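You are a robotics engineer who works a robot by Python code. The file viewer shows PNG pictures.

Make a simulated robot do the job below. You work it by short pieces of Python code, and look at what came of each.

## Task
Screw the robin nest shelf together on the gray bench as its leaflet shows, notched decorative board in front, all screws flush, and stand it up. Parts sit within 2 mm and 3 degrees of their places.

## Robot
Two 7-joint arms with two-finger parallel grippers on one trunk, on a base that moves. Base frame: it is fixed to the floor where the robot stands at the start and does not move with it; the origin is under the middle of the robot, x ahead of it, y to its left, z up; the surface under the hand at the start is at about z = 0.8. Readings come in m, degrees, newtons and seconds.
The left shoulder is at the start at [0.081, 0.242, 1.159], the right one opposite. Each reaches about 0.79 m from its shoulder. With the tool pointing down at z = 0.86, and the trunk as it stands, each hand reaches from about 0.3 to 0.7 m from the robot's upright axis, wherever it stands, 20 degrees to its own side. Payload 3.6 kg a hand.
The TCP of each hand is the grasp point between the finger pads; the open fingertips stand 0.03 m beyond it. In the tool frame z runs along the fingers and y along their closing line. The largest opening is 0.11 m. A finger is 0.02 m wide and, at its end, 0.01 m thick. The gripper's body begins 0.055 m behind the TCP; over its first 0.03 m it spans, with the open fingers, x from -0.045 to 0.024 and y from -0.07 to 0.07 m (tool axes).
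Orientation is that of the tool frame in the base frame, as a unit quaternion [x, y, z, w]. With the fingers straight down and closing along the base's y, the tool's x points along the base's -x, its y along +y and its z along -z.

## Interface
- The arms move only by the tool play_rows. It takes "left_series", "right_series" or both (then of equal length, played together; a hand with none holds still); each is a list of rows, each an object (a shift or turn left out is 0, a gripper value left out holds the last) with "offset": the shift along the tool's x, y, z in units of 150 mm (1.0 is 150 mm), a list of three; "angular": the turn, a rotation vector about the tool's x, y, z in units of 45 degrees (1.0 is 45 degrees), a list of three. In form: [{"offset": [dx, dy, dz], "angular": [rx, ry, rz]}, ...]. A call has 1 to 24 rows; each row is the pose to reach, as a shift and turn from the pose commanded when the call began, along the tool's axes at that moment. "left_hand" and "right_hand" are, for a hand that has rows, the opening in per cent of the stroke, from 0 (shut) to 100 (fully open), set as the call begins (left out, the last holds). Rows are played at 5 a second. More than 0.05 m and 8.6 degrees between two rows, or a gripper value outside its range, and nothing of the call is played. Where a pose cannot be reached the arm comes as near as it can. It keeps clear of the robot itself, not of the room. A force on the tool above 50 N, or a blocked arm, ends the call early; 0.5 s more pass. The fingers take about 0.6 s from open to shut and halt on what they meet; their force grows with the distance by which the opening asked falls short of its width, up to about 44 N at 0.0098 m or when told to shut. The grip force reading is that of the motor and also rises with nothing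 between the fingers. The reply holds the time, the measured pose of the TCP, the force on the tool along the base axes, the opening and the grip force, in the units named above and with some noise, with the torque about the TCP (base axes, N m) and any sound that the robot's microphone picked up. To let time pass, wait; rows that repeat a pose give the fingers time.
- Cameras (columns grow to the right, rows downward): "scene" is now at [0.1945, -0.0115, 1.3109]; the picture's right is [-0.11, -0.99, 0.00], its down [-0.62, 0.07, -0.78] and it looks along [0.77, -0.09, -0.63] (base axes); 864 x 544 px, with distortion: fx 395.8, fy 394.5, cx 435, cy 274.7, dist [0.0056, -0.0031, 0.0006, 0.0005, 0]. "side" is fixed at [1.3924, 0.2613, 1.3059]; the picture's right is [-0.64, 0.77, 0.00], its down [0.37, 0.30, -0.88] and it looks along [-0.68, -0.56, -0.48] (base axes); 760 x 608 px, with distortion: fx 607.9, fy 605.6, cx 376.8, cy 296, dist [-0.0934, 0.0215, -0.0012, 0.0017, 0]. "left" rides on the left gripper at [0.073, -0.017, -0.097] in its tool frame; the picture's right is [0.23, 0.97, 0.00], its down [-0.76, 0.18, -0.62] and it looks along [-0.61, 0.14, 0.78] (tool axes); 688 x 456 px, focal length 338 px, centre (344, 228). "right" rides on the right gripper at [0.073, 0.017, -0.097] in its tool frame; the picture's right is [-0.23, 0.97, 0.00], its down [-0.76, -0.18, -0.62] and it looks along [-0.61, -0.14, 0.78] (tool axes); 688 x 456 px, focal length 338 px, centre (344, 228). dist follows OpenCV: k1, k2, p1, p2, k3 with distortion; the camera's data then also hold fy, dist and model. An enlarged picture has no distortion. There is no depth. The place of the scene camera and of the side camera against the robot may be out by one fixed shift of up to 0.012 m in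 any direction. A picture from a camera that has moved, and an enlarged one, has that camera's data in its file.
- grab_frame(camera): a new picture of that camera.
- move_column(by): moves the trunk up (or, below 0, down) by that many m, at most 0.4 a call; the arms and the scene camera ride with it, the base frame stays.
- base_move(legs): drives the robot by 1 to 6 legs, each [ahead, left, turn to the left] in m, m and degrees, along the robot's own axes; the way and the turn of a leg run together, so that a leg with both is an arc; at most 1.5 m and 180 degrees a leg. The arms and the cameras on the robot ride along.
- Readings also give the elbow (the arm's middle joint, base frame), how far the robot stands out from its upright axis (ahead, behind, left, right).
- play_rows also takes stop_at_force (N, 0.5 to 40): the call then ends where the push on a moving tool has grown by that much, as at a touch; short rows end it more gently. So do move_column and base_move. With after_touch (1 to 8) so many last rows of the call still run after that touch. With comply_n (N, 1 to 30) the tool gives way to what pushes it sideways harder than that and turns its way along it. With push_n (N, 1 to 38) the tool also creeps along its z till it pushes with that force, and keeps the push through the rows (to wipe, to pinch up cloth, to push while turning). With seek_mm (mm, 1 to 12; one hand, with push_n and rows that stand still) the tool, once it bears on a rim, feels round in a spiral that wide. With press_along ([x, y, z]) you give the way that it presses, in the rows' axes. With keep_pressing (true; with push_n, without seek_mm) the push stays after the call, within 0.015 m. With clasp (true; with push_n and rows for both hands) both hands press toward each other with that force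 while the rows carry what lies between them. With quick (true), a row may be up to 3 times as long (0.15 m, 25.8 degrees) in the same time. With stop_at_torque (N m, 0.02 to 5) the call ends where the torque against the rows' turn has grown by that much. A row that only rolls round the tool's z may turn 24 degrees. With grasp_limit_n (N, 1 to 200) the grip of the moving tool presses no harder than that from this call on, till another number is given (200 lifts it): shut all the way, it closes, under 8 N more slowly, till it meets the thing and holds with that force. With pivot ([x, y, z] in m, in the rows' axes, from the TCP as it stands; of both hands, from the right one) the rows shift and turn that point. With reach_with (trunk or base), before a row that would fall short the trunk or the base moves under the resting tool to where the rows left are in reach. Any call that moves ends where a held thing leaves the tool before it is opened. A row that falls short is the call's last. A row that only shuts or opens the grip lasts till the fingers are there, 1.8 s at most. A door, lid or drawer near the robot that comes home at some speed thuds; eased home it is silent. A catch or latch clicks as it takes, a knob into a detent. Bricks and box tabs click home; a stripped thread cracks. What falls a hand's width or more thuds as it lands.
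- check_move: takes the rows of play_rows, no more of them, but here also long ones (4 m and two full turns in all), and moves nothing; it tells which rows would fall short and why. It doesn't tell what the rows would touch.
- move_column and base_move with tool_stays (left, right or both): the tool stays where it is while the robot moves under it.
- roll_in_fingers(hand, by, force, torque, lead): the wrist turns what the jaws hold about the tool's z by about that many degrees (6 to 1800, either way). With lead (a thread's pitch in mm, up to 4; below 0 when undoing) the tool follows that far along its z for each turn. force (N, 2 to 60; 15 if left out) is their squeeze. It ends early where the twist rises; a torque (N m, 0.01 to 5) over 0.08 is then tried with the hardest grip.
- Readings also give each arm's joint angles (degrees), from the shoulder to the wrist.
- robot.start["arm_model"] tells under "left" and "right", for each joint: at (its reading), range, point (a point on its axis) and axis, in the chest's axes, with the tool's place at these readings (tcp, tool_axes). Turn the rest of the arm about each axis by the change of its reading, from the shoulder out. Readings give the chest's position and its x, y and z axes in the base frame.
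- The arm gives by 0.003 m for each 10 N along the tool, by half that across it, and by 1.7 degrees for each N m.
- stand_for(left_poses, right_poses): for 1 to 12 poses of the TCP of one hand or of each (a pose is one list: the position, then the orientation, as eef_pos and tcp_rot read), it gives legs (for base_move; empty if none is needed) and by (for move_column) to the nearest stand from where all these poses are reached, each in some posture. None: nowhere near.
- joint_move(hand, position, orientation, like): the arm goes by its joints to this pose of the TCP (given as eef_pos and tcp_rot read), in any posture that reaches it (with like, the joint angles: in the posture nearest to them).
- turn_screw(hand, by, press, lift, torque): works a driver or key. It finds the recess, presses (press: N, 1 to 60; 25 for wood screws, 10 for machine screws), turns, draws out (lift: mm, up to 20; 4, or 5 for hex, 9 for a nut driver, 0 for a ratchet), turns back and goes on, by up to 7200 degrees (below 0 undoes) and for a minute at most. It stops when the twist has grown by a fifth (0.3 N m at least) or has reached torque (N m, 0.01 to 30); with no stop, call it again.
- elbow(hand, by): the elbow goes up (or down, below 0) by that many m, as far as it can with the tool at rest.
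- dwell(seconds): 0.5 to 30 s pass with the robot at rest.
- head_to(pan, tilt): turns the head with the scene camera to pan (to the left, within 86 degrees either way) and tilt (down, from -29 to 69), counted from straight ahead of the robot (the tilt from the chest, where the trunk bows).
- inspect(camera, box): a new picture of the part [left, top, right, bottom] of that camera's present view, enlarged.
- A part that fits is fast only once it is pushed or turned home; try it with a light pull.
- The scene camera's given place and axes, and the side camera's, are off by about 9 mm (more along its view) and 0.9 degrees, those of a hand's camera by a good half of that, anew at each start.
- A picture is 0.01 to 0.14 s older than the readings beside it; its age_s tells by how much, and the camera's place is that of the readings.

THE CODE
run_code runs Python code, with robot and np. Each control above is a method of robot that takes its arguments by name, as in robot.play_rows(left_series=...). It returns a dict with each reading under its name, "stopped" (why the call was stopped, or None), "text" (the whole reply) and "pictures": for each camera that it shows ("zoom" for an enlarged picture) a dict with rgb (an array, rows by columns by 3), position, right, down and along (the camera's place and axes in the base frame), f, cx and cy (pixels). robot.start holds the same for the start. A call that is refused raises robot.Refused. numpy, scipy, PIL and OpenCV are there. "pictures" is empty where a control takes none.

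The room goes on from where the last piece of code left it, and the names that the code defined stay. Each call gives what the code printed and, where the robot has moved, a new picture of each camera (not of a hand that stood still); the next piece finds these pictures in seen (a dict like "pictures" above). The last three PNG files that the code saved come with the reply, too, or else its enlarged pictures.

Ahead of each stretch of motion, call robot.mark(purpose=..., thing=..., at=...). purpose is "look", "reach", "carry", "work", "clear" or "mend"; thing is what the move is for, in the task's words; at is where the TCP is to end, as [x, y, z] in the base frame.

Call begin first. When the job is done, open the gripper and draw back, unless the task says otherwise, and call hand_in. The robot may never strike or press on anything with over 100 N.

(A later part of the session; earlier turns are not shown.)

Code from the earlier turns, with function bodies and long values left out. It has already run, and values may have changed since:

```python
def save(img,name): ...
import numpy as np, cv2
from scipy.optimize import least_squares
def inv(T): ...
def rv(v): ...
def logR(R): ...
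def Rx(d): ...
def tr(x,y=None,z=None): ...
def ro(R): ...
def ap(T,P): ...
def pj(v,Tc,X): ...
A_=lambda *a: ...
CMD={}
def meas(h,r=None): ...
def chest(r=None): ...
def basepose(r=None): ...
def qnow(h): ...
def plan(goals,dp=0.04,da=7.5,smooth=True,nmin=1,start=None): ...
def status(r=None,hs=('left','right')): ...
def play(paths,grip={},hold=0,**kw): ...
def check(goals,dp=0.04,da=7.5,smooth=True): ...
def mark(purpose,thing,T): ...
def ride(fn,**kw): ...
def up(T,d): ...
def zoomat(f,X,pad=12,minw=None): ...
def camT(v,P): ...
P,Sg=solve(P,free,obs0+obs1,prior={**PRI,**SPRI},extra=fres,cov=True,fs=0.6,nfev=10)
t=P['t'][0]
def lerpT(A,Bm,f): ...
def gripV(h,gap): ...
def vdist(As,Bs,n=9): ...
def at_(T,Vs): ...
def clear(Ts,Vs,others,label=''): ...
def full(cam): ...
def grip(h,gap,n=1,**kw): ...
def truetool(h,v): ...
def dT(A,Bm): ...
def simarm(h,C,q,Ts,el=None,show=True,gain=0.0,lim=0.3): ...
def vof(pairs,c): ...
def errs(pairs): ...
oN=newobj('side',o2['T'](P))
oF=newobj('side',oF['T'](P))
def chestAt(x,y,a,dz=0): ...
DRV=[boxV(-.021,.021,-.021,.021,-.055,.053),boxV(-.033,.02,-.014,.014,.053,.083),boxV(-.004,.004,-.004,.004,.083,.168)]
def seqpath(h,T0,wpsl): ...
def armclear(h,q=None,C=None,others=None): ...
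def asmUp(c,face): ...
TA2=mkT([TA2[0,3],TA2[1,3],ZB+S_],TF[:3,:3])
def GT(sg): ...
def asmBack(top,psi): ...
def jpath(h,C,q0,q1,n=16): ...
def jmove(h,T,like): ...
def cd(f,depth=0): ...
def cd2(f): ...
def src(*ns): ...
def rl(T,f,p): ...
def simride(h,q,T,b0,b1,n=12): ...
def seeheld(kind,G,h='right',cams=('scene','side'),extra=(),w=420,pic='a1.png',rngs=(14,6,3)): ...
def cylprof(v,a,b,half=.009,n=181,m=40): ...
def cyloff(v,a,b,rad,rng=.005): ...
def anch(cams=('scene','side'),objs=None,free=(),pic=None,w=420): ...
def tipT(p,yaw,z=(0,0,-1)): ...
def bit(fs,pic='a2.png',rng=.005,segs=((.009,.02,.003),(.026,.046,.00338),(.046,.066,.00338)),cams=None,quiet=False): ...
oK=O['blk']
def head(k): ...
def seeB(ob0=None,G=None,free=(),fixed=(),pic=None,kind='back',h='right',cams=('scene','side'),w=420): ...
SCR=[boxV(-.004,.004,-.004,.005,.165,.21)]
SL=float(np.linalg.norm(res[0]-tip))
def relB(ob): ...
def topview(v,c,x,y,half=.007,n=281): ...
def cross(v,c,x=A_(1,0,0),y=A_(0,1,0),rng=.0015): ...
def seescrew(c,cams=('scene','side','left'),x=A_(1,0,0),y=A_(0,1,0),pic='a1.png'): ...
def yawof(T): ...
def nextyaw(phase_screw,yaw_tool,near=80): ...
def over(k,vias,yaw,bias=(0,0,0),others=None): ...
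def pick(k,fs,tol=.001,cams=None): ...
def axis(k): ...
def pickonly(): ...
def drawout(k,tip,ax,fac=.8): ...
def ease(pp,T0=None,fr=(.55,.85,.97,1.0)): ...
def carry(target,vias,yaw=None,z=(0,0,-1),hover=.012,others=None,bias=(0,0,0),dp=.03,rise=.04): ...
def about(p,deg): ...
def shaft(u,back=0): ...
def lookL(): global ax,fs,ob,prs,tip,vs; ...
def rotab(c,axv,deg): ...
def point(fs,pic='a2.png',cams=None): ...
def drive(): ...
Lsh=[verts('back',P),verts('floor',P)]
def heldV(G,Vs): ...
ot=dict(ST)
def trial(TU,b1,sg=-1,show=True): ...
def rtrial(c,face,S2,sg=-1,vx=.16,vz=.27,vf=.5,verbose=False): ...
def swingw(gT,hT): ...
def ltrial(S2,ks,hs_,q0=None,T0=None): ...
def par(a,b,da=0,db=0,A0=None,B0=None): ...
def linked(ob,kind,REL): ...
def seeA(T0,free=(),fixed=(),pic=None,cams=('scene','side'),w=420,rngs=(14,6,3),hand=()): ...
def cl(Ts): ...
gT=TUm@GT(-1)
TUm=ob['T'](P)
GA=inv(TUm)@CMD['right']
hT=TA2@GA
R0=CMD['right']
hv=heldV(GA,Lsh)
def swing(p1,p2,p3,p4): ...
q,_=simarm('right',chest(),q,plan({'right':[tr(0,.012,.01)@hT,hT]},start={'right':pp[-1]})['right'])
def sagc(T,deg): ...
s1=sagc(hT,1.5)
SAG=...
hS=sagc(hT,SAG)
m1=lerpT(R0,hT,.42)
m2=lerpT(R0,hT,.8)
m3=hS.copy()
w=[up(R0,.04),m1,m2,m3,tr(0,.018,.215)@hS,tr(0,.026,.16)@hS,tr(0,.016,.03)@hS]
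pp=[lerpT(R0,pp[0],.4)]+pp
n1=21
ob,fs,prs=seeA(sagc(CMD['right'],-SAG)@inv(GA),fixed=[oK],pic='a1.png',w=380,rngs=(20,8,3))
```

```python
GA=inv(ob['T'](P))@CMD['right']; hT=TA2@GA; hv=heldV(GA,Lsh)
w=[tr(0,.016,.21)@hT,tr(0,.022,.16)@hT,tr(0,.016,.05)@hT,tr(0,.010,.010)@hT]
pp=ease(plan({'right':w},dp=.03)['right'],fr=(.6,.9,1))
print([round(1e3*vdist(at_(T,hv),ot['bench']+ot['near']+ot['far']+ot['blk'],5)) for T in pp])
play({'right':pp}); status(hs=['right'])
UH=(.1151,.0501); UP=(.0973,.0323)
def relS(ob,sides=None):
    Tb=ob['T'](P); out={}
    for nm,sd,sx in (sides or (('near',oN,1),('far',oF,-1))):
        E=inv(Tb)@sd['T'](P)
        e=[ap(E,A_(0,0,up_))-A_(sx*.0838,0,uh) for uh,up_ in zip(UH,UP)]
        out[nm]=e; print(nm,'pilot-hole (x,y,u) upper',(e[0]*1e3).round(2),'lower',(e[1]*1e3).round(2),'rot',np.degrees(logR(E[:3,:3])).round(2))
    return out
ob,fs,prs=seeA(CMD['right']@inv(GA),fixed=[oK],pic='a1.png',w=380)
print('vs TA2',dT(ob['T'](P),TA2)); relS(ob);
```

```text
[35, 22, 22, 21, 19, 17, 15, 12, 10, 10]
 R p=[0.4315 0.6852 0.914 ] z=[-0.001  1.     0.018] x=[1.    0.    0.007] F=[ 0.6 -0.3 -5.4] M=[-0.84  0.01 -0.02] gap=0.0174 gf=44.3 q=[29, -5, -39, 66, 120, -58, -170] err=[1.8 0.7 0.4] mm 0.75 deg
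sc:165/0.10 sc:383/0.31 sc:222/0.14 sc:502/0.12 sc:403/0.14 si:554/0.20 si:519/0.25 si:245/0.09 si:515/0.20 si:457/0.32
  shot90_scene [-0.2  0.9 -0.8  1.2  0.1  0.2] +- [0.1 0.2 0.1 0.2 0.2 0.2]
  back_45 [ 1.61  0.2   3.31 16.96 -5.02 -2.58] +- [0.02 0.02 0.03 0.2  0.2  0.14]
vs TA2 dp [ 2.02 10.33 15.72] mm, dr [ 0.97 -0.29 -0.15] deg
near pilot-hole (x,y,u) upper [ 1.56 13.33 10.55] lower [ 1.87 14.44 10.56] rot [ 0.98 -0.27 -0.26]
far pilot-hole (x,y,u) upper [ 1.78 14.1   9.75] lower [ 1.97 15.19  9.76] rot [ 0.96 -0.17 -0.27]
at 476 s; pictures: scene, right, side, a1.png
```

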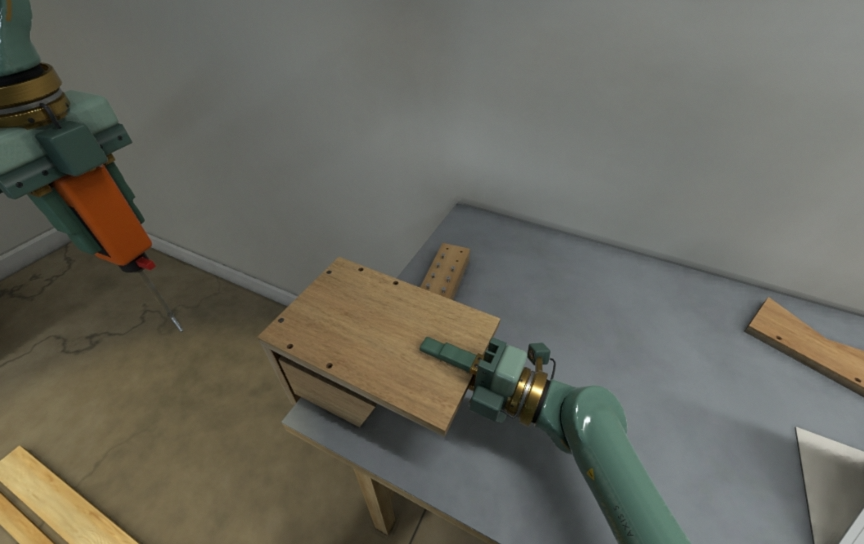

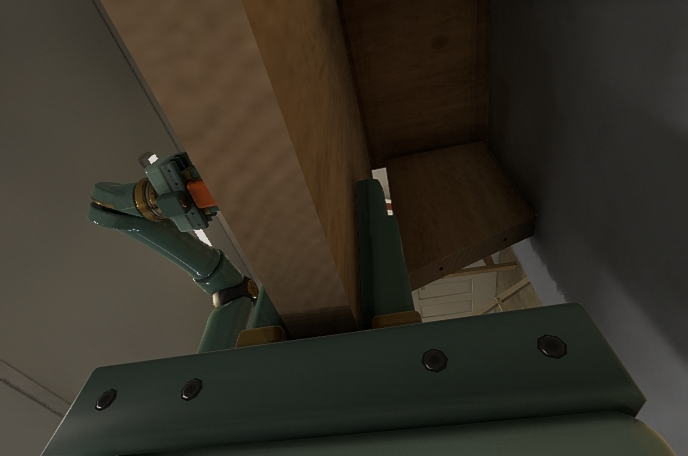

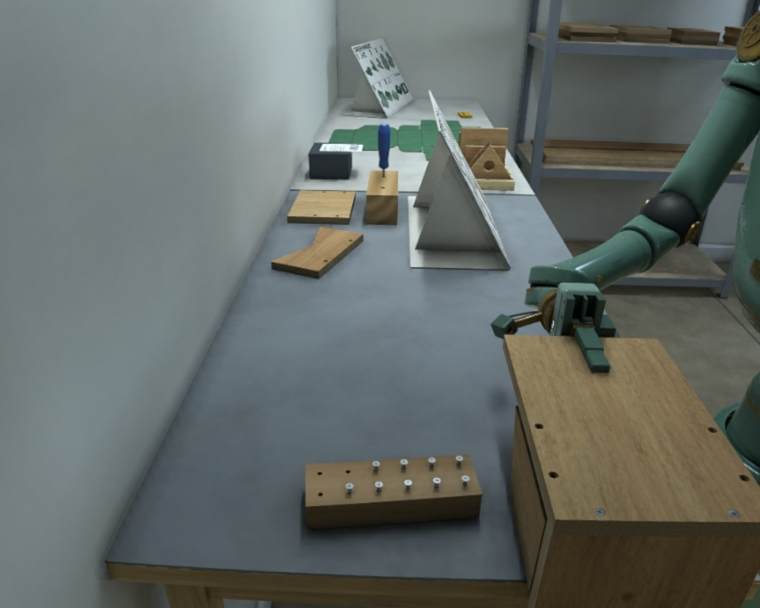

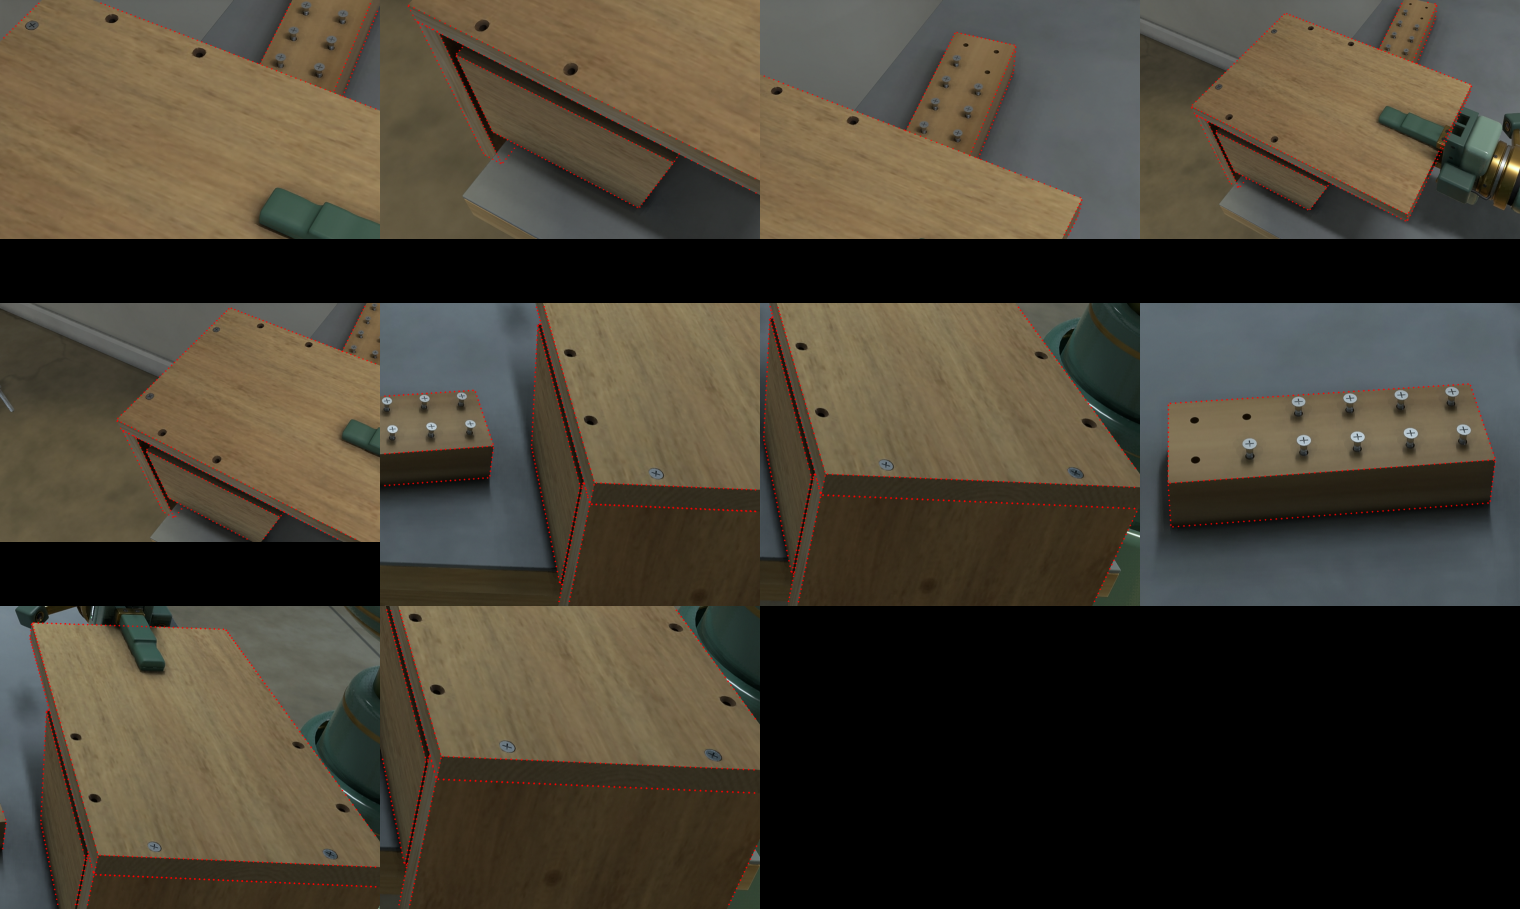

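```python
def bestA(sides):
    src_=[];dst=[]
    for nm,sd,sx in sides:
        for uh,up_ in zip(UH,UP): src_.append(A_(sx*.0838,0,uh)); dst.append(ap(sd['T'](P),A_(0,0,up_)))
    src_=np.array(src_);dst=np.array(dst)
    def f(p): return (ap(tr(p[0],p[1],0)@about(TA2[:3,3],p[2])@TA2,src_)-dst)[:,:2].ravel()*1e3
    r_=least_squares(f,[0,0,0],x_scale=[.001,.001,.1]); print('best fit',r_.x.round(4),'res',f(r_.x).round(2))
    return tr(r_.x[0],r_.x[1],0)@about(TA2[:3,3],r_.x[2])@TA2
TA=bestA((('near',oN,1),('far',oF,-1)))
print(np.array([ap(s_['T'](P),A_(0,0,u_)) for s_ in (oN,oF) for u_ in UP]))
hs=[ap(TA,A_(x,-t,u)) for x in (.0838,-.0838) for u in UH]
gR=tr(0,.003,.003)@TA@inv(ob['T'](P))@CMD['right']
L0=CMD['left']
gL=tipT(hs[0]+[0,0,SL+.012],85)
pl=ease(plan({'left':[tipT((.31,.985,1.0),93),tipT((.335,.87,1.0),88),gL]},dp=.028)['left'],fr=(.6,.9,1)); pl=[lerpT(L0,pl[0],.4)]+pl
pr=[lerpT(CMD['right'],gR,f) for f in (.3,.6,.85,.97,1)]
pl,pr=par(pl,pr)
print([round(1e3*vdist(at_(a,SCR+DRV),at_(b@inv(GA),Lsh),5)) for a,b in zip(pl,pr)])
simarm('left',chest(),qnow('left'),pl); check({'left':[pl[5],gL]}); check({'right':[gR]})
```

```text
best fit [-0.0001  0.0004  0.1204] res [-0.08  0.01 -0.08  0.01  0.13 -0.01  0.02 -0.01]
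[[0.3467 0.7975 0.8929]
 [0.3462 0.8625 0.8929]
 [0.5141 0.7987 0.893 ]
 [0.5137 0.8637 0.893 ]]
[96, 92, 85, 67, 54, 50, 49, 48, 38, 23, 12, 7, 6]
L err 0.011 end [107, 66, -84, 129, 146, -123, 9] min [66, 66, -84, 113, 146, -151, -24] max [107, 98, -36, 129, 162, -123, 11] elbow [0.18 1.03 1.26] wrist [0.35 0.8  1.32]
check(7 rows): every row is in reach
check(1 rows): every row is in reach
at 476 s; pictures: scene, side
```

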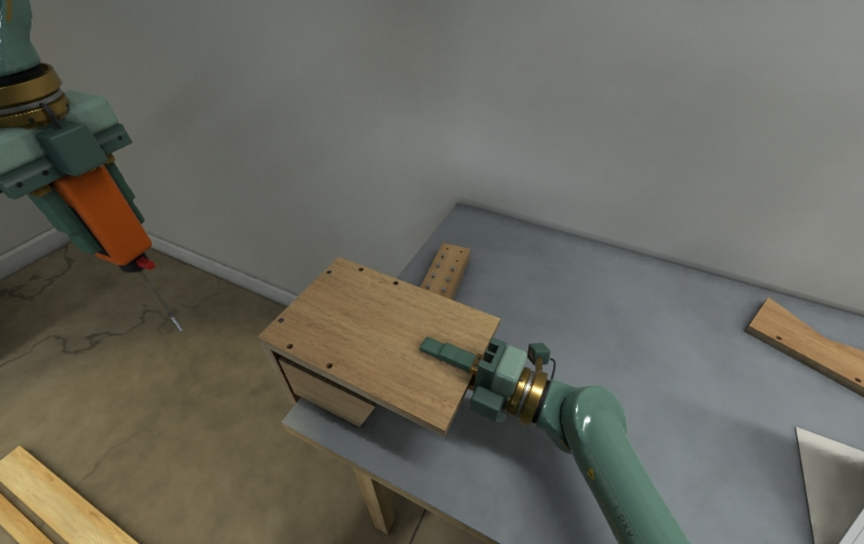

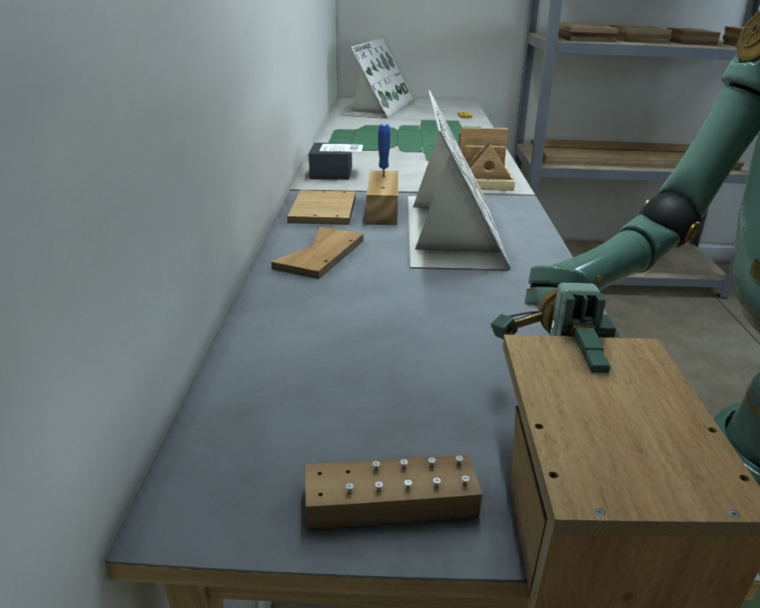

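```python
pl=ease(plan({'left':[tipT((.315,.97,.972),92),tipT((.338,.86,.974),88),gL]},dp=.026)['left'],fr=(.6,.9,1)); pl=[lerpT(L0,pl[0],.4)]+pl
pr=[lerpT(CMD['right'],gR,f) for f in (.3,.6,.85,.97,1)]
pl,pr=par(pl,pr,2,0)
print([round(1e3*vdist(at_(a,SCR+DRV),at_(b@inv(GA),Lsh),5)) for a,b in zip(pl,pr)])
q,o_=simarm('left',chest(),qnow('left'),pl)
mark('carry','screw',gL)
play({'left':pl,'right':pr}); status()
ob,fs,prs=seeA(tr(0,.003,.003)@TA,fixed=[oK],pic=None)
print('vs TA',dT(ob['T'](P),TA)); relS(ob);
pt,tip,ax,vs=point(fs); print('point-hole',((pt-hs[0])*1e3).round(2))
```

```text
[101, 103, 95, 82, 59, 36, 24, 23, 23, 22, 15, 9, 6, 6]
L err 0.000 end [98, 66, -74, 129, 148, -129, 13] min [67, 66, -74, 113, 143, -143, -27] max [98, 99, -41, 129, 157, -126, 14] elbow [0.19 1.03 1.24] wrist [0.35 0.8  1.32]
 L p=[0.3489 0.7961 1.1243] z=[ 0.  0. -1.] x=[0.087 0.996 0.   ] F=[ 0.3  0.9 -3.6] M=[ 0.   -0.03  0.03] gap=0.0417 gf=43.5 q=[90, 64, -66, 128, 151, -136, 18] err=[ 2.8  0.7 -1.3] mm 0.03 deg
 R p=[0.4285 0.6786 0.9064] z=[-0.008  1.    -0.002] x=[ 1.     0.008 -0.001] F=[ 0.2 -0.5 -5.8] M=[-0.86 -0.01  0.03] gap=0.0174 gf=44.5 q=[29, -3, -40, 67, 120, -59, -169] err=[-0.2  0.9  1.5] mm 0.52 deg
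sc:168/0.07 sc:335/0.43 sc:224/0.06 sc:448/0.17 sc:347/0.18 si:524/0.15 si:482/0.19 si:248/0.10 si:480/0.16 si:432/0.25
  shot91_scene [-0.  -0.1 -0.3 -0.3  0.1 -0.5] +- [0.2 0.2 0.1 0.3 0.2 0.3]
  back_46 [-1.87  0.16 -0.18 -3.58 -0.02  3.94] +- [0.02 0.03 0.04 0.23 0.21 0.15]
vs TA dp [-2.43  3.12  2.31] mm, dr [-0.21 -0.    0.23] deg
near pilot-hole (x,y,u) upper [-2.02  2.9   2.82] lower [-2.28  2.68  2.82] rot [-0.19  0.23  0.03]
far pilot-hole (x,y,u) upper [-1.81  2.81  3.45] lower [-2.18  2.57  3.45] rot [-0.21  0.33  0.02]
  tip [0.3483 0.7964 0.9563] vs cmd [ 1.66 -1.19 -1.32] axis [-0.008  0.008 -1.   ]
  screw ['scene 0.14 q2.0', 'side -0.34 q2.5']
point-hole [ 1.48 -1.02 10.68]
at 480 s; pictures: scene, right, left, side, a2.png
```

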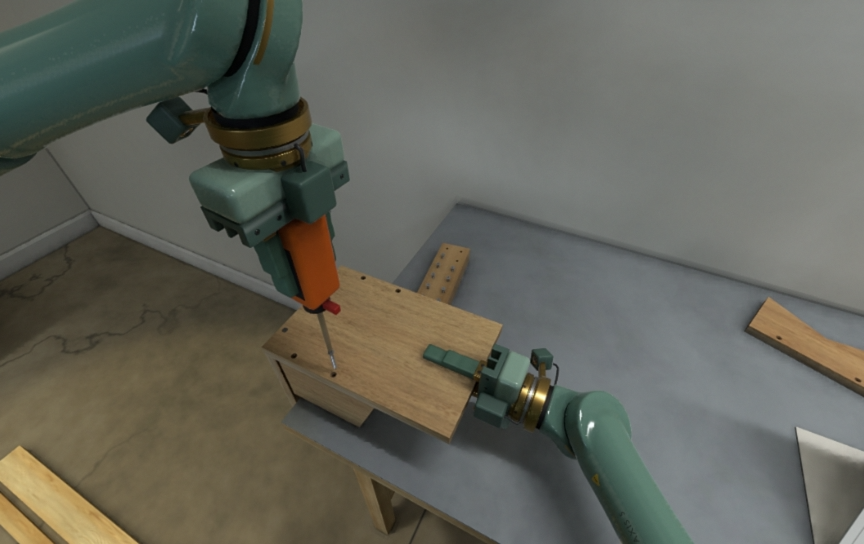

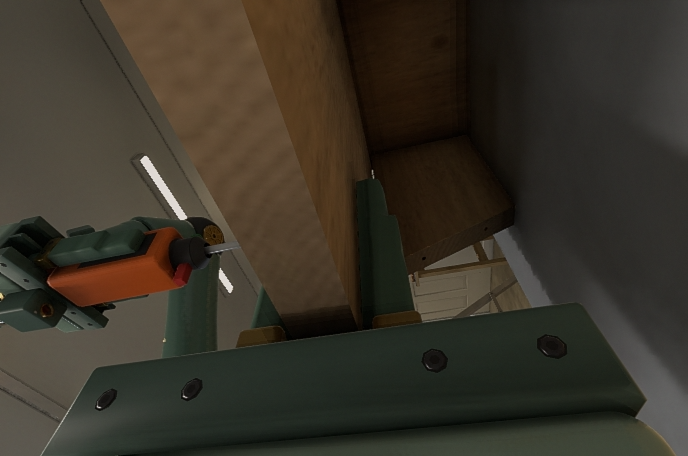

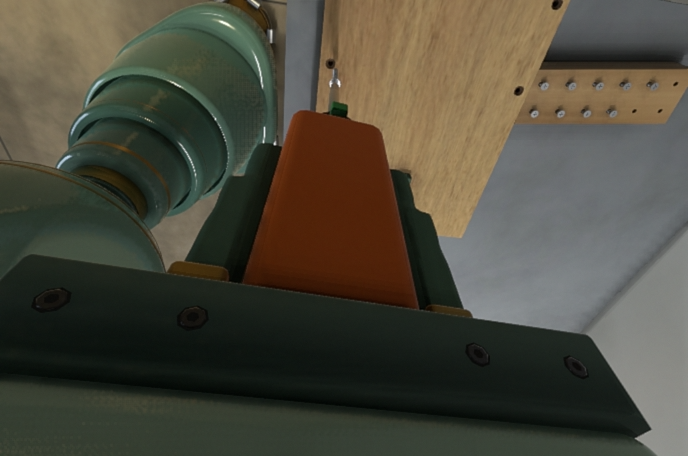

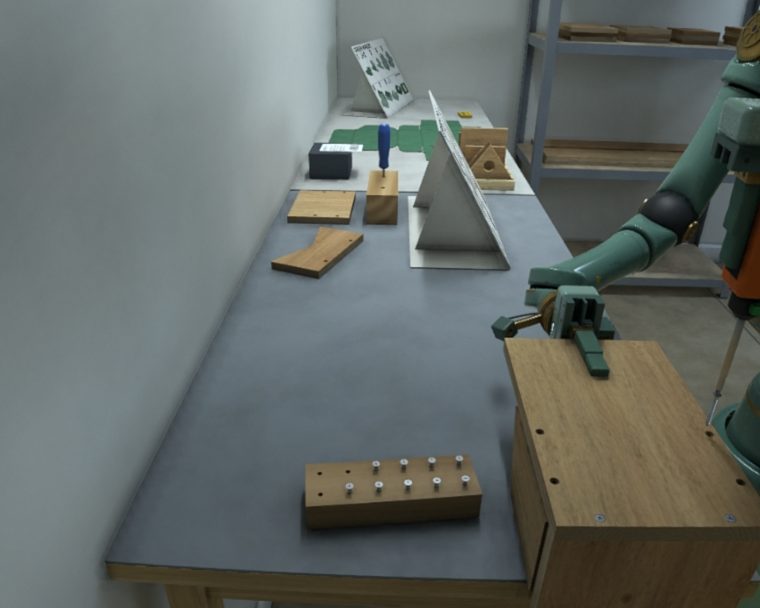

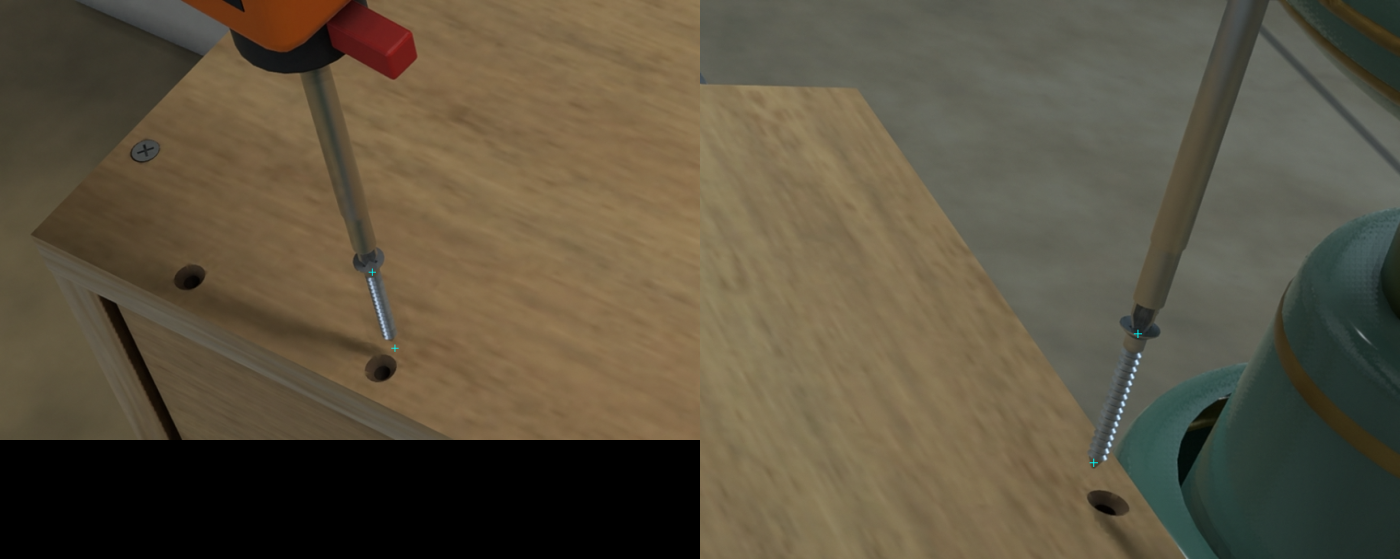

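```python
def circ(v,c,axv,rad,rng=.003,hide=None,step=.00008):
    Tc=camT(v,P); d=c-Tc[:3,3]; d/=np.linalg.norm(d)
    a=np.cross(axv,d); a/=np.linalg.norm(a); b=np.cross(axv,a); e2=np.cross(d,a)
    th=np.radians(np.arange(0,360,6)); off=rad*(np.outer(np.cos(th),a)+np.outer(np.sin(th),b))
    if hide:  # drop the part of the rim behind the bit
        keep=~((off@d>0)&(np.abs(off@a)<hide)); off=off[keep]; th=th[keep]
    uv=pj(v,Tc,c+off); uv2=pj(v,Tc,c+rad*(np.outer(np.cos(th+.01),a)+np.outer(np.sin(th+.01),b)))
    tg=uv2-uv; nr=np.c_[-tg[:,1],tg[:,0]]; nr/=np.linalg.norm(nr,axis=1)[:,None]
    c0=pj(v,Tc,c[None])[0]; Ja=(pj(v,Tc,(c+.001*a)[None])[0]-c0)*1e3; Jb=(pj(v,Tc,(c+.001*e2)[None])[0]-c0)*1e3
    im=cv2.GaussianBlur(v['rgb'].astype(np.float32),(0,0),.9)
    gx=cv2.Sobel(im,cv2.CV_32F,1,0)/8; gy=cv2.Sobel(im,cv2.CV_32F,0,1)/8
    def score(A,Bv):
        U_=uv[None]+A[:,None,None]*Ja+Bv[:,None,None]*Jb
        mx,my=U_[...,0].astype(np.float32),U_[...,1].astype(np.float32)
        g=cv2.remap(gx,mx,my,cv2.INTER_LINEAR)*nr[None,:,0,None]+cv2.remap(gy,mx,my,cv2.INTER_LINEAR)*nr[None,:,1,None]
        return np.sqrt(np.linalg.norm(g,axis=2)).mean(1)
    s=np.arange(-rng,rng+1e-9,step); A,Bv=[x.ravel() for x in np.meshgrid(s,s)]
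    sc=score(A,Bv); k=sc.argmax()
    s=np.arange(-step,step+1e-9,step/5); A2,B2=[x.ravel() for x in np.meshgrid(A[k]+s,Bv[k]+s)]; s2=score(A2,B2); k=s2.argmax()
    return (a,A2[k]),(e2,B2[k]),s2[k]/np.median(sc),uv+A2[k]*Ja+B2[k]*Jb
def tri3(vs,c,axv,rad,hide=None,rng=.003,w=None,plane=None):
    A=[];b=[];qs=[];uvs=[]
    for v in vs:
        (a,oa),(e,oe),q,uv=circ(v,c,axv,rad,rng,hide); ww=.4 if v['cam'] in('left','right') else 1
        A+=[a*ww,e*ww];b+=[oa*ww,oe*ww];qs.append('%s %.1f'%(v['cam'][:2],q));uvs.append(uv)
    if plane is not None: A.append(np.array(axv)*plane);b.append(0)
    d=np.linalg.lstsq(np.array(A),np.array(b),rcond=.02)[0]
    return c+d,qs,((np.array(A)@d-b)*1e3).round(2),uvs
def mk(v,uvs,c,R_=70):
    im=v['rgb'].copy(); c=pj(v,camT(v,P),c[None])[0]; k=3
    x0,y0=int(np.clip(c[0]-R_,0,im.shape[1]-2*R_)),int(np.clip(c[1]-R_*1.5,0,im.shape[0]-3*R_))
    im=cv2.resize(im[y0:y0+3*R_,x0:x0+2*R_],None,fx=k,fy=k,interpolation=cv2.INTER_CUBIC)
    for U_ in uvs:
        for p in U_[::2]: cv2.circle(im,(int((p[0]-x0+.5)*k),int((p[1]-y0+.5)*k)),1,(255,0,0),-1)
    return im
def aimS(fs,hole,nrm=A_(0,0,-1),cams=('scene','side','left'),pic='a2.png',rng=.003):
    TL=meas('left'); tip,ax,vs=bit(fs,pic=None,quiet=True,cams=[c for c in cams if c in fs]); ax=.6*ax+.4*(TL[:3,2]+.015*TL[:3,0]); ax/=np.linalg.norm(ax)
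    hc=tip-.0026*ax
    if 'left' in cams: vs=vs+[zoomat(full('left'),np.array([hc,hole]))]
    H,q1,r1,u1=tri3(vs,hc,ax,RH,hide=.0034,rng=rng); O_,q2,r2,u2=tri3(vs,hole,nrm,RC,rng=.002,plane=.5)
    pt=H+(SL+.0026)*ax
    print('  head',q1,r1,'vs shaft',((H-hc)*1e3).round(2),'\n  hole',q2,r2,'vs model',((O_-hole)*1e3).round(2))
    if pic: save(np.hstack([mk(v,[a,b],(H+O_)/2,100) for v,a,b in zip(vs,u1,u2)]),pic)
    return pt,O_,H,ax
ob,fs,prs=seeA(ob['T'](P),fixed=[oK],hand=['left']); errs(prs)
hole=ap(ob['T'](P),A_(.0838,-t,UH[0]))
tip,ax,vs=bit(fs,pic=None,quiet=True)
for rad in np.arange(.0037,.0046,.0001): print(round(rad,4),[round(circ(v,tip-.0026*ax,ax,rad,.003,.0034)[2],2) for v in vs],[round(circ(v,hole,A_(0,0,-1),rad,.002)[2],2) for v in vs])
RH,RC=.004,.0042
pt,O_,H,ax=aimS(fs,hole); print((pt-O_)*1e3)
```

```text
sc:168/0.07 sc:332/0.39 sc:224/0.06 sc:446/0.16 sc:345/0.16 si:526/0.13 si:477/0.17 si:246/0.09 si:482/0.13 si:423/0.24 le:175/0.16 le:46/0.04 le:261/0.14 le:165/0.08
  shot91_scene [-0.   0.1 -0.3 -0.1  0.1 -0.4] +- [0.2 0.2 0.1 0.3 0.2 0.3]
  shot92_left [ 0.4 -0.3 -0.1  0.1  2.6 -1. ] +- [0.1 0.4 0.2 0.9 0.4 0.3]
  back_47 [-0.04 -0.02 -0.02 -0.02  0.02 -0.13] +- [0.02 0.03 0.04 0.22 0.21 0.15]
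L true-cmd dp [ 3.04  1.35 -0.98] mm, dr [0.05 0.04 0.13] deg | true-read dp [0.28 0.65 0.34] mm, dr [0.05 0.04 0.1 ] deg
  tip [0.3483 0.7964 0.9563] vs cmd [ 1.65 -1.18 -1.32] axis [-0.008  0.008 -1.   ]
0.0037 [np.float64(2.14), np.float64(2.69)] [np.float64(1.81), np.float64(1.97)]
0.0038 [np.float64(2.31), np.float64(2.87)] [np.float64(1.86), np.float64(2.15)]
0.0039 [np.float64(2.37), np.float64(2.87)] [np.float64(2.11), np.float64(2.45)]
0.004 [np.float64(2.34), np.float64(2.77)] [np.float64(2.37), np.float64(2.7)]
0.0041 [np.float64(2.18), np.float64(2.51)] [np.float64(2.56), np.float64(2.85)]
0.0042 [np.float64(1.98), np.float64(2.26)] [np.float64(2.61), np.float64(2.88)]
0.0043 [np.float64(1.82), np.float64(2.09)] [np.float64(2.51), np.float64(2.78)]
0.0044 [np.float64(1.72), np.float64(1.99)] [np.float64(2.3), np.float64(2.54)]
0.0045 [np.float64(1.62), np.float64(1.95)] [np.float64(1.99), np.float64(2.22)]
  tip [0.3483 0.7964 0.9563] vs cmd [ 1.65 -1.18 -1.32] axis [-0.008  0.008 -1.   ]
  head ['sc 2.3', 'si 2.8', 'le 4.0'] [-0.06  0.02 -0.08 -0.02  0.01  0.07] vs shaft [1.03 1.41 0.53] 
  hole ['sc 2.6', 'si 2.9', 'le 2.8'] [-0.07  0.02 -0.08 -0.   -0.02  0.03 -0.02] vs model [0.1  0.04 0.05]
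[ 4.435  -2.279   8.4593]
at 480 s; pictures: a2.png
```

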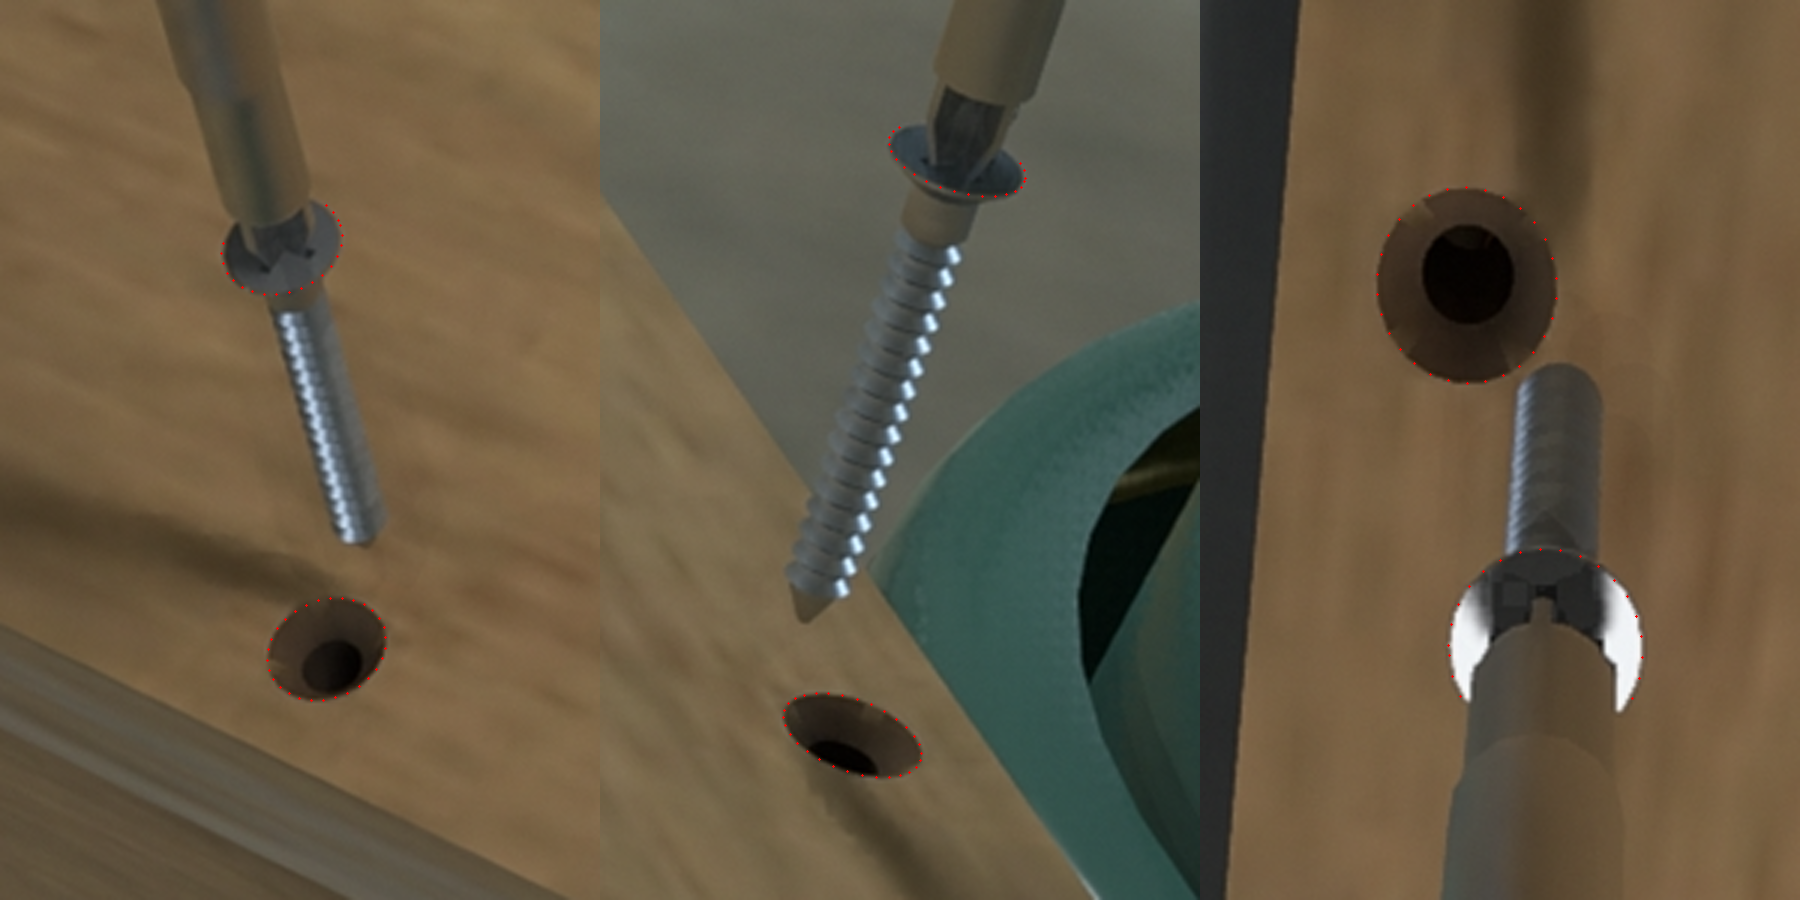

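```python
RH=.0039
gR=tr(0,.0008,.001)@TA@inv(ob['T'](P))@CMD['right']
gL=tr((hs[0]+[0,0,.007]-pt)*A_(.85,.85,1))@CMD['left']
fr=(.4,.75,.95,1)
mark('carry','back board with floor',gR)
play({'left':[lerpT(CMD['left'],gL,f) for f in fr],'right':[lerpT(CMD['right'],gR,f) for f in fr]}); status()
ob,fs,prs=seeA(tr(0,.001,.001)@TA,fixed=[oK],hand=['left'])
print('vs TA',dT(ob['T'](P),TA)); relS(ob);
pt,O_,H,ax=aimS(fs,ap(ob['T'](P),A_(.0838,-t,UH[0]))); print('point-target',(pt-hs[0])*1e3)
```

```text
L p=[0.3472 0.7939 1.1203] z=[ 0.  0. -1.] x=[0.087 0.996 0.   ] F=[-0.3 -0.9 -3.5] M=[ 0.02 -0.    0.02] gap=0.0417 gf=43.5 q=[90, 64, -65, 129, 150, -135, 18] err=[ 3.2 -1.  -1.1] mm 0.03 deg
 R p=[0.4284 0.6749 0.9039] z=[-0.008  1.     0.004] x=[ 1.     0.008 -0.001] F=[-0.6 -0.1 -3.9] M=[-0.77 -0.    0.05] gap=0.0174 gf=43.9 q=[28, -3, -39, 66, 121, -59, -170] err=[-1.9 -0.5  1.2] mm 0.57 deg
sc:170/0.06 sc:327/0.40 sc:223/0.07 sc:450/0.15 sc:345/0.18 si:558/0.15 si:514/0.17 si:248/0.10 si:507/0.16 si:474/0.24 le:173/0.08 le:46/0.05 le:249/0.14 le:161/0.09
  shot93_scene [-0.1  0.2 -0.3  0.   0.1 -0.4] +- [0.2 0.2 0.1 0.3 0.2 0.3]
  shot94_left [ 0.5 -0.1 -0.6  1.7  0.5 -0.5] +- [0.1 0.4 0.2 1.  0.4 0.3]
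  back_48 [-1.07 -0.51 -0.59  0.23 -0.48  4.58] +- [0.02 0.02 0.04 0.22 0.21 0.15]
vs TA dp [-1.72  0.49  0.45] mm, dr [ 0.01 -0.03  0.26] deg
near pilot-hole (x,y,u) upper [-1.26  0.55  0.13] lower [-1.56  0.57  0.13] rot [0.02 0.26 0.  ]
far pilot-hole (x,y,u) upper [-1.05  0.54  0.88] lower [-1.46  0.54  0.88] rot [ 0.    0.36 -0.01]
  tip [0.3462 0.7952 0.9523] vs cmd [ 1.72 -1.78 -1.11] axis [-0.009  0.008 -1.   ]
  head ['sc 2.4', 'si 2.9', 'le 3.9'] [-0.05 -0.   -0.05  0.    0.02 -0.  ] vs shaft [0.92 1.26 0.36] 
  hole ['sc 2.5', 'si 2.9', 'le 2.5'] [-0.07  0.01 -0.07  0.   -0.01  0.   -0.01] vs model [ 0.08 -0.    0.03]
point-target [ 0.3221 -0.6624  7.0378]
at 481 s; pictures: scene, left, side, a2.png
```

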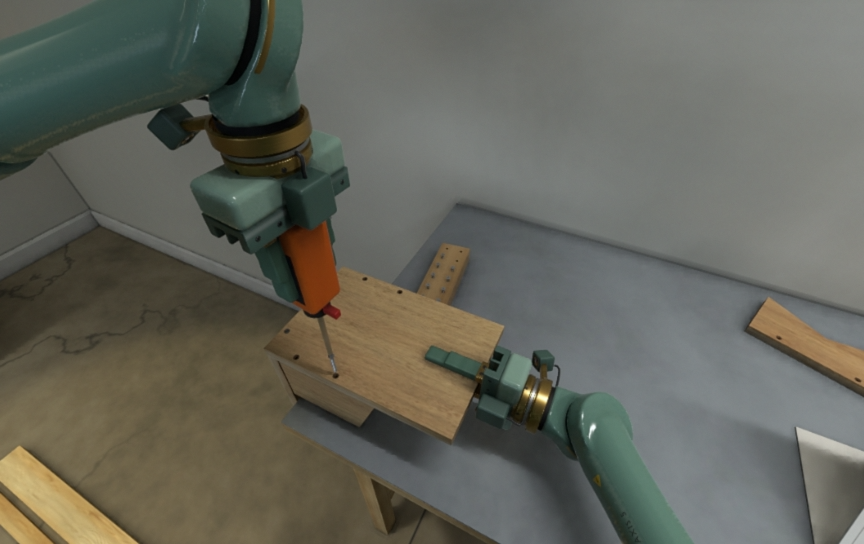

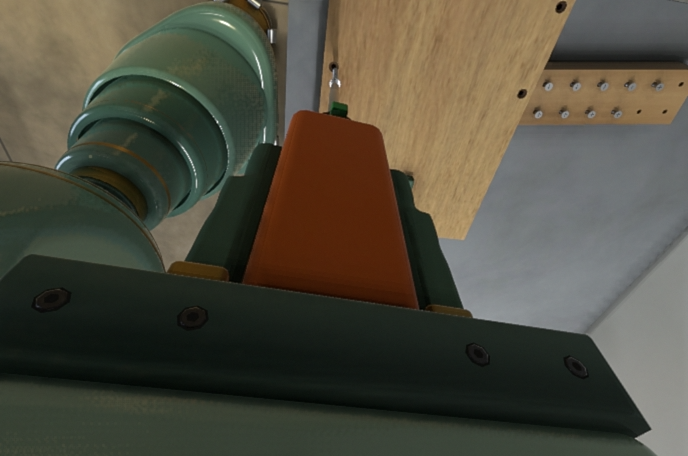

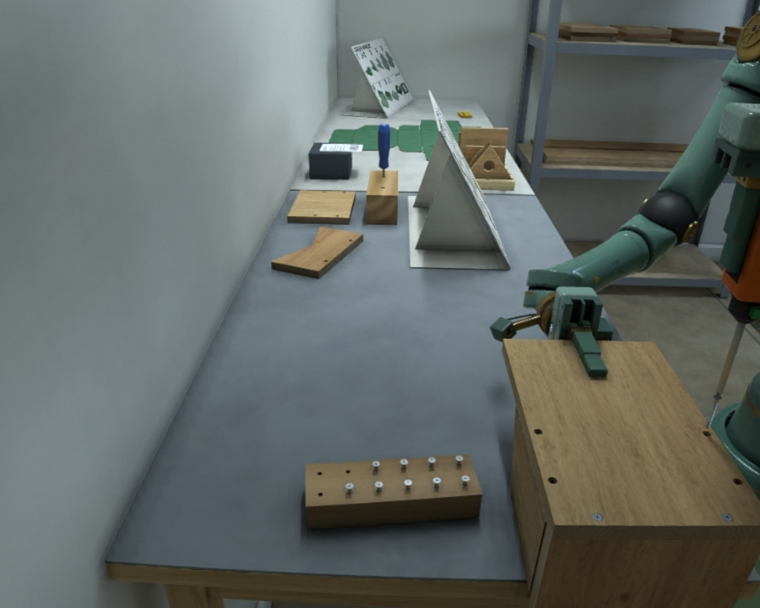

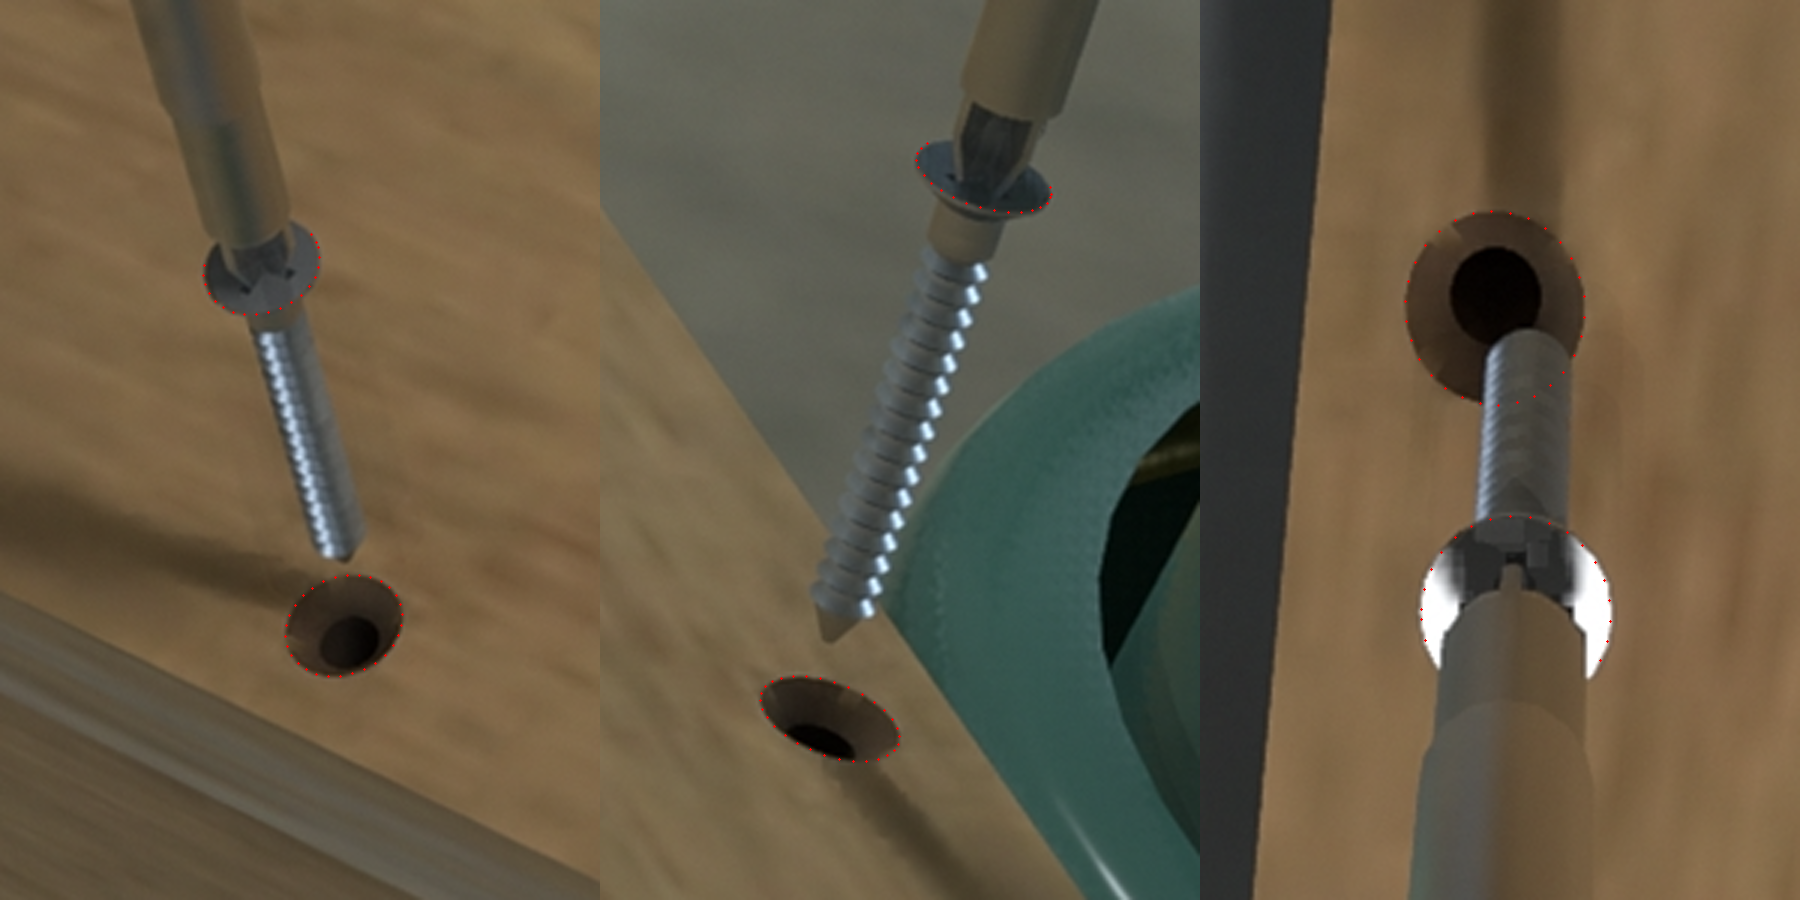

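```python
def partial(D,c,ft,frot):
    c=np.array(c); dp=ap(D,c)-c; r_=logR(D[:3,:3])
    return tr(c+dp*ft)@ro(rv(r_*frot))@tr(-c)
cA=ap(TA,A_(0,0,.08))
D=tr(0,.0006,.0016)@TA@inv(ob['T'](P))
gR=partial(D,cA,A_(.6,1,1),.6)@CMD['right']
play({'right':[up(lerpT(CMD['right'],gR,.3),.0009),gR,gR]}); status(hs=['right'])
ob,fs,prs=seeA(tr(0,.001,.001)@TA,fixed=[oK],hand=['left'])
print('vs TA',dT(ob['T'](P),TA)); relS(ob);
```

```text
R p=[0.4307 0.6771 0.9035] z=[-0.01  1.   -0.  ] x=[1.   0.01 0.  ] F=[-0.4  0.6 -5.2] M=[-0.84 -0.05  0.01] gap=0.0174 gf=44.1 q=[29, -3, -39, 66, 121, -59, -170] err=[-0.   1.6 -0.4] mm 0.35 deg
sc:170/0.11 sc:367/0.35 sc:223/0.09 sc:471/0.18 sc:377/0.24 si:568/0.16 si:520/0.20 si:247/0.09 si:516/0.18 si:487/0.26 le:169/0.12 le:96/0.63 le:246/0.11 le:190/0.14
  shot95_scene [-0.1  0.2 -0.8 -0.1  0.1 -0.3] +- [0.2 0.2 0.1 0.3 0.2 0.3]
  shot96_left [ 0.4 -0.5 -0.5  1.3  0.7  0. ] +- [0.1 0.4 0.2 1.  0.4 0.3]
  back_49 [ 0.24 -0.01 -0.34 -2.06 -0.98  4.58] +- [0.02 0.02 0.03 0.22 0.21 0.15]
vs TA dp [-0.41  0.96  0.37] mm, dr [-0.12 -0.06  0.26] deg
near pilot-hole (x,y,u) upper [0.06 0.69 0.59] lower [-0.24  0.57  0.59] rot [-0.11  0.26 -0.03]
far pilot-hole (x,y,u) upper [0.27 0.77 1.34] lower [-0.14  0.62  1.34] rot [-0.13  0.36 -0.03]
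at 482 s; pictures: scene, side, 1152_zoom.png, 1153_zoom.png, 1154_zoom.png
```

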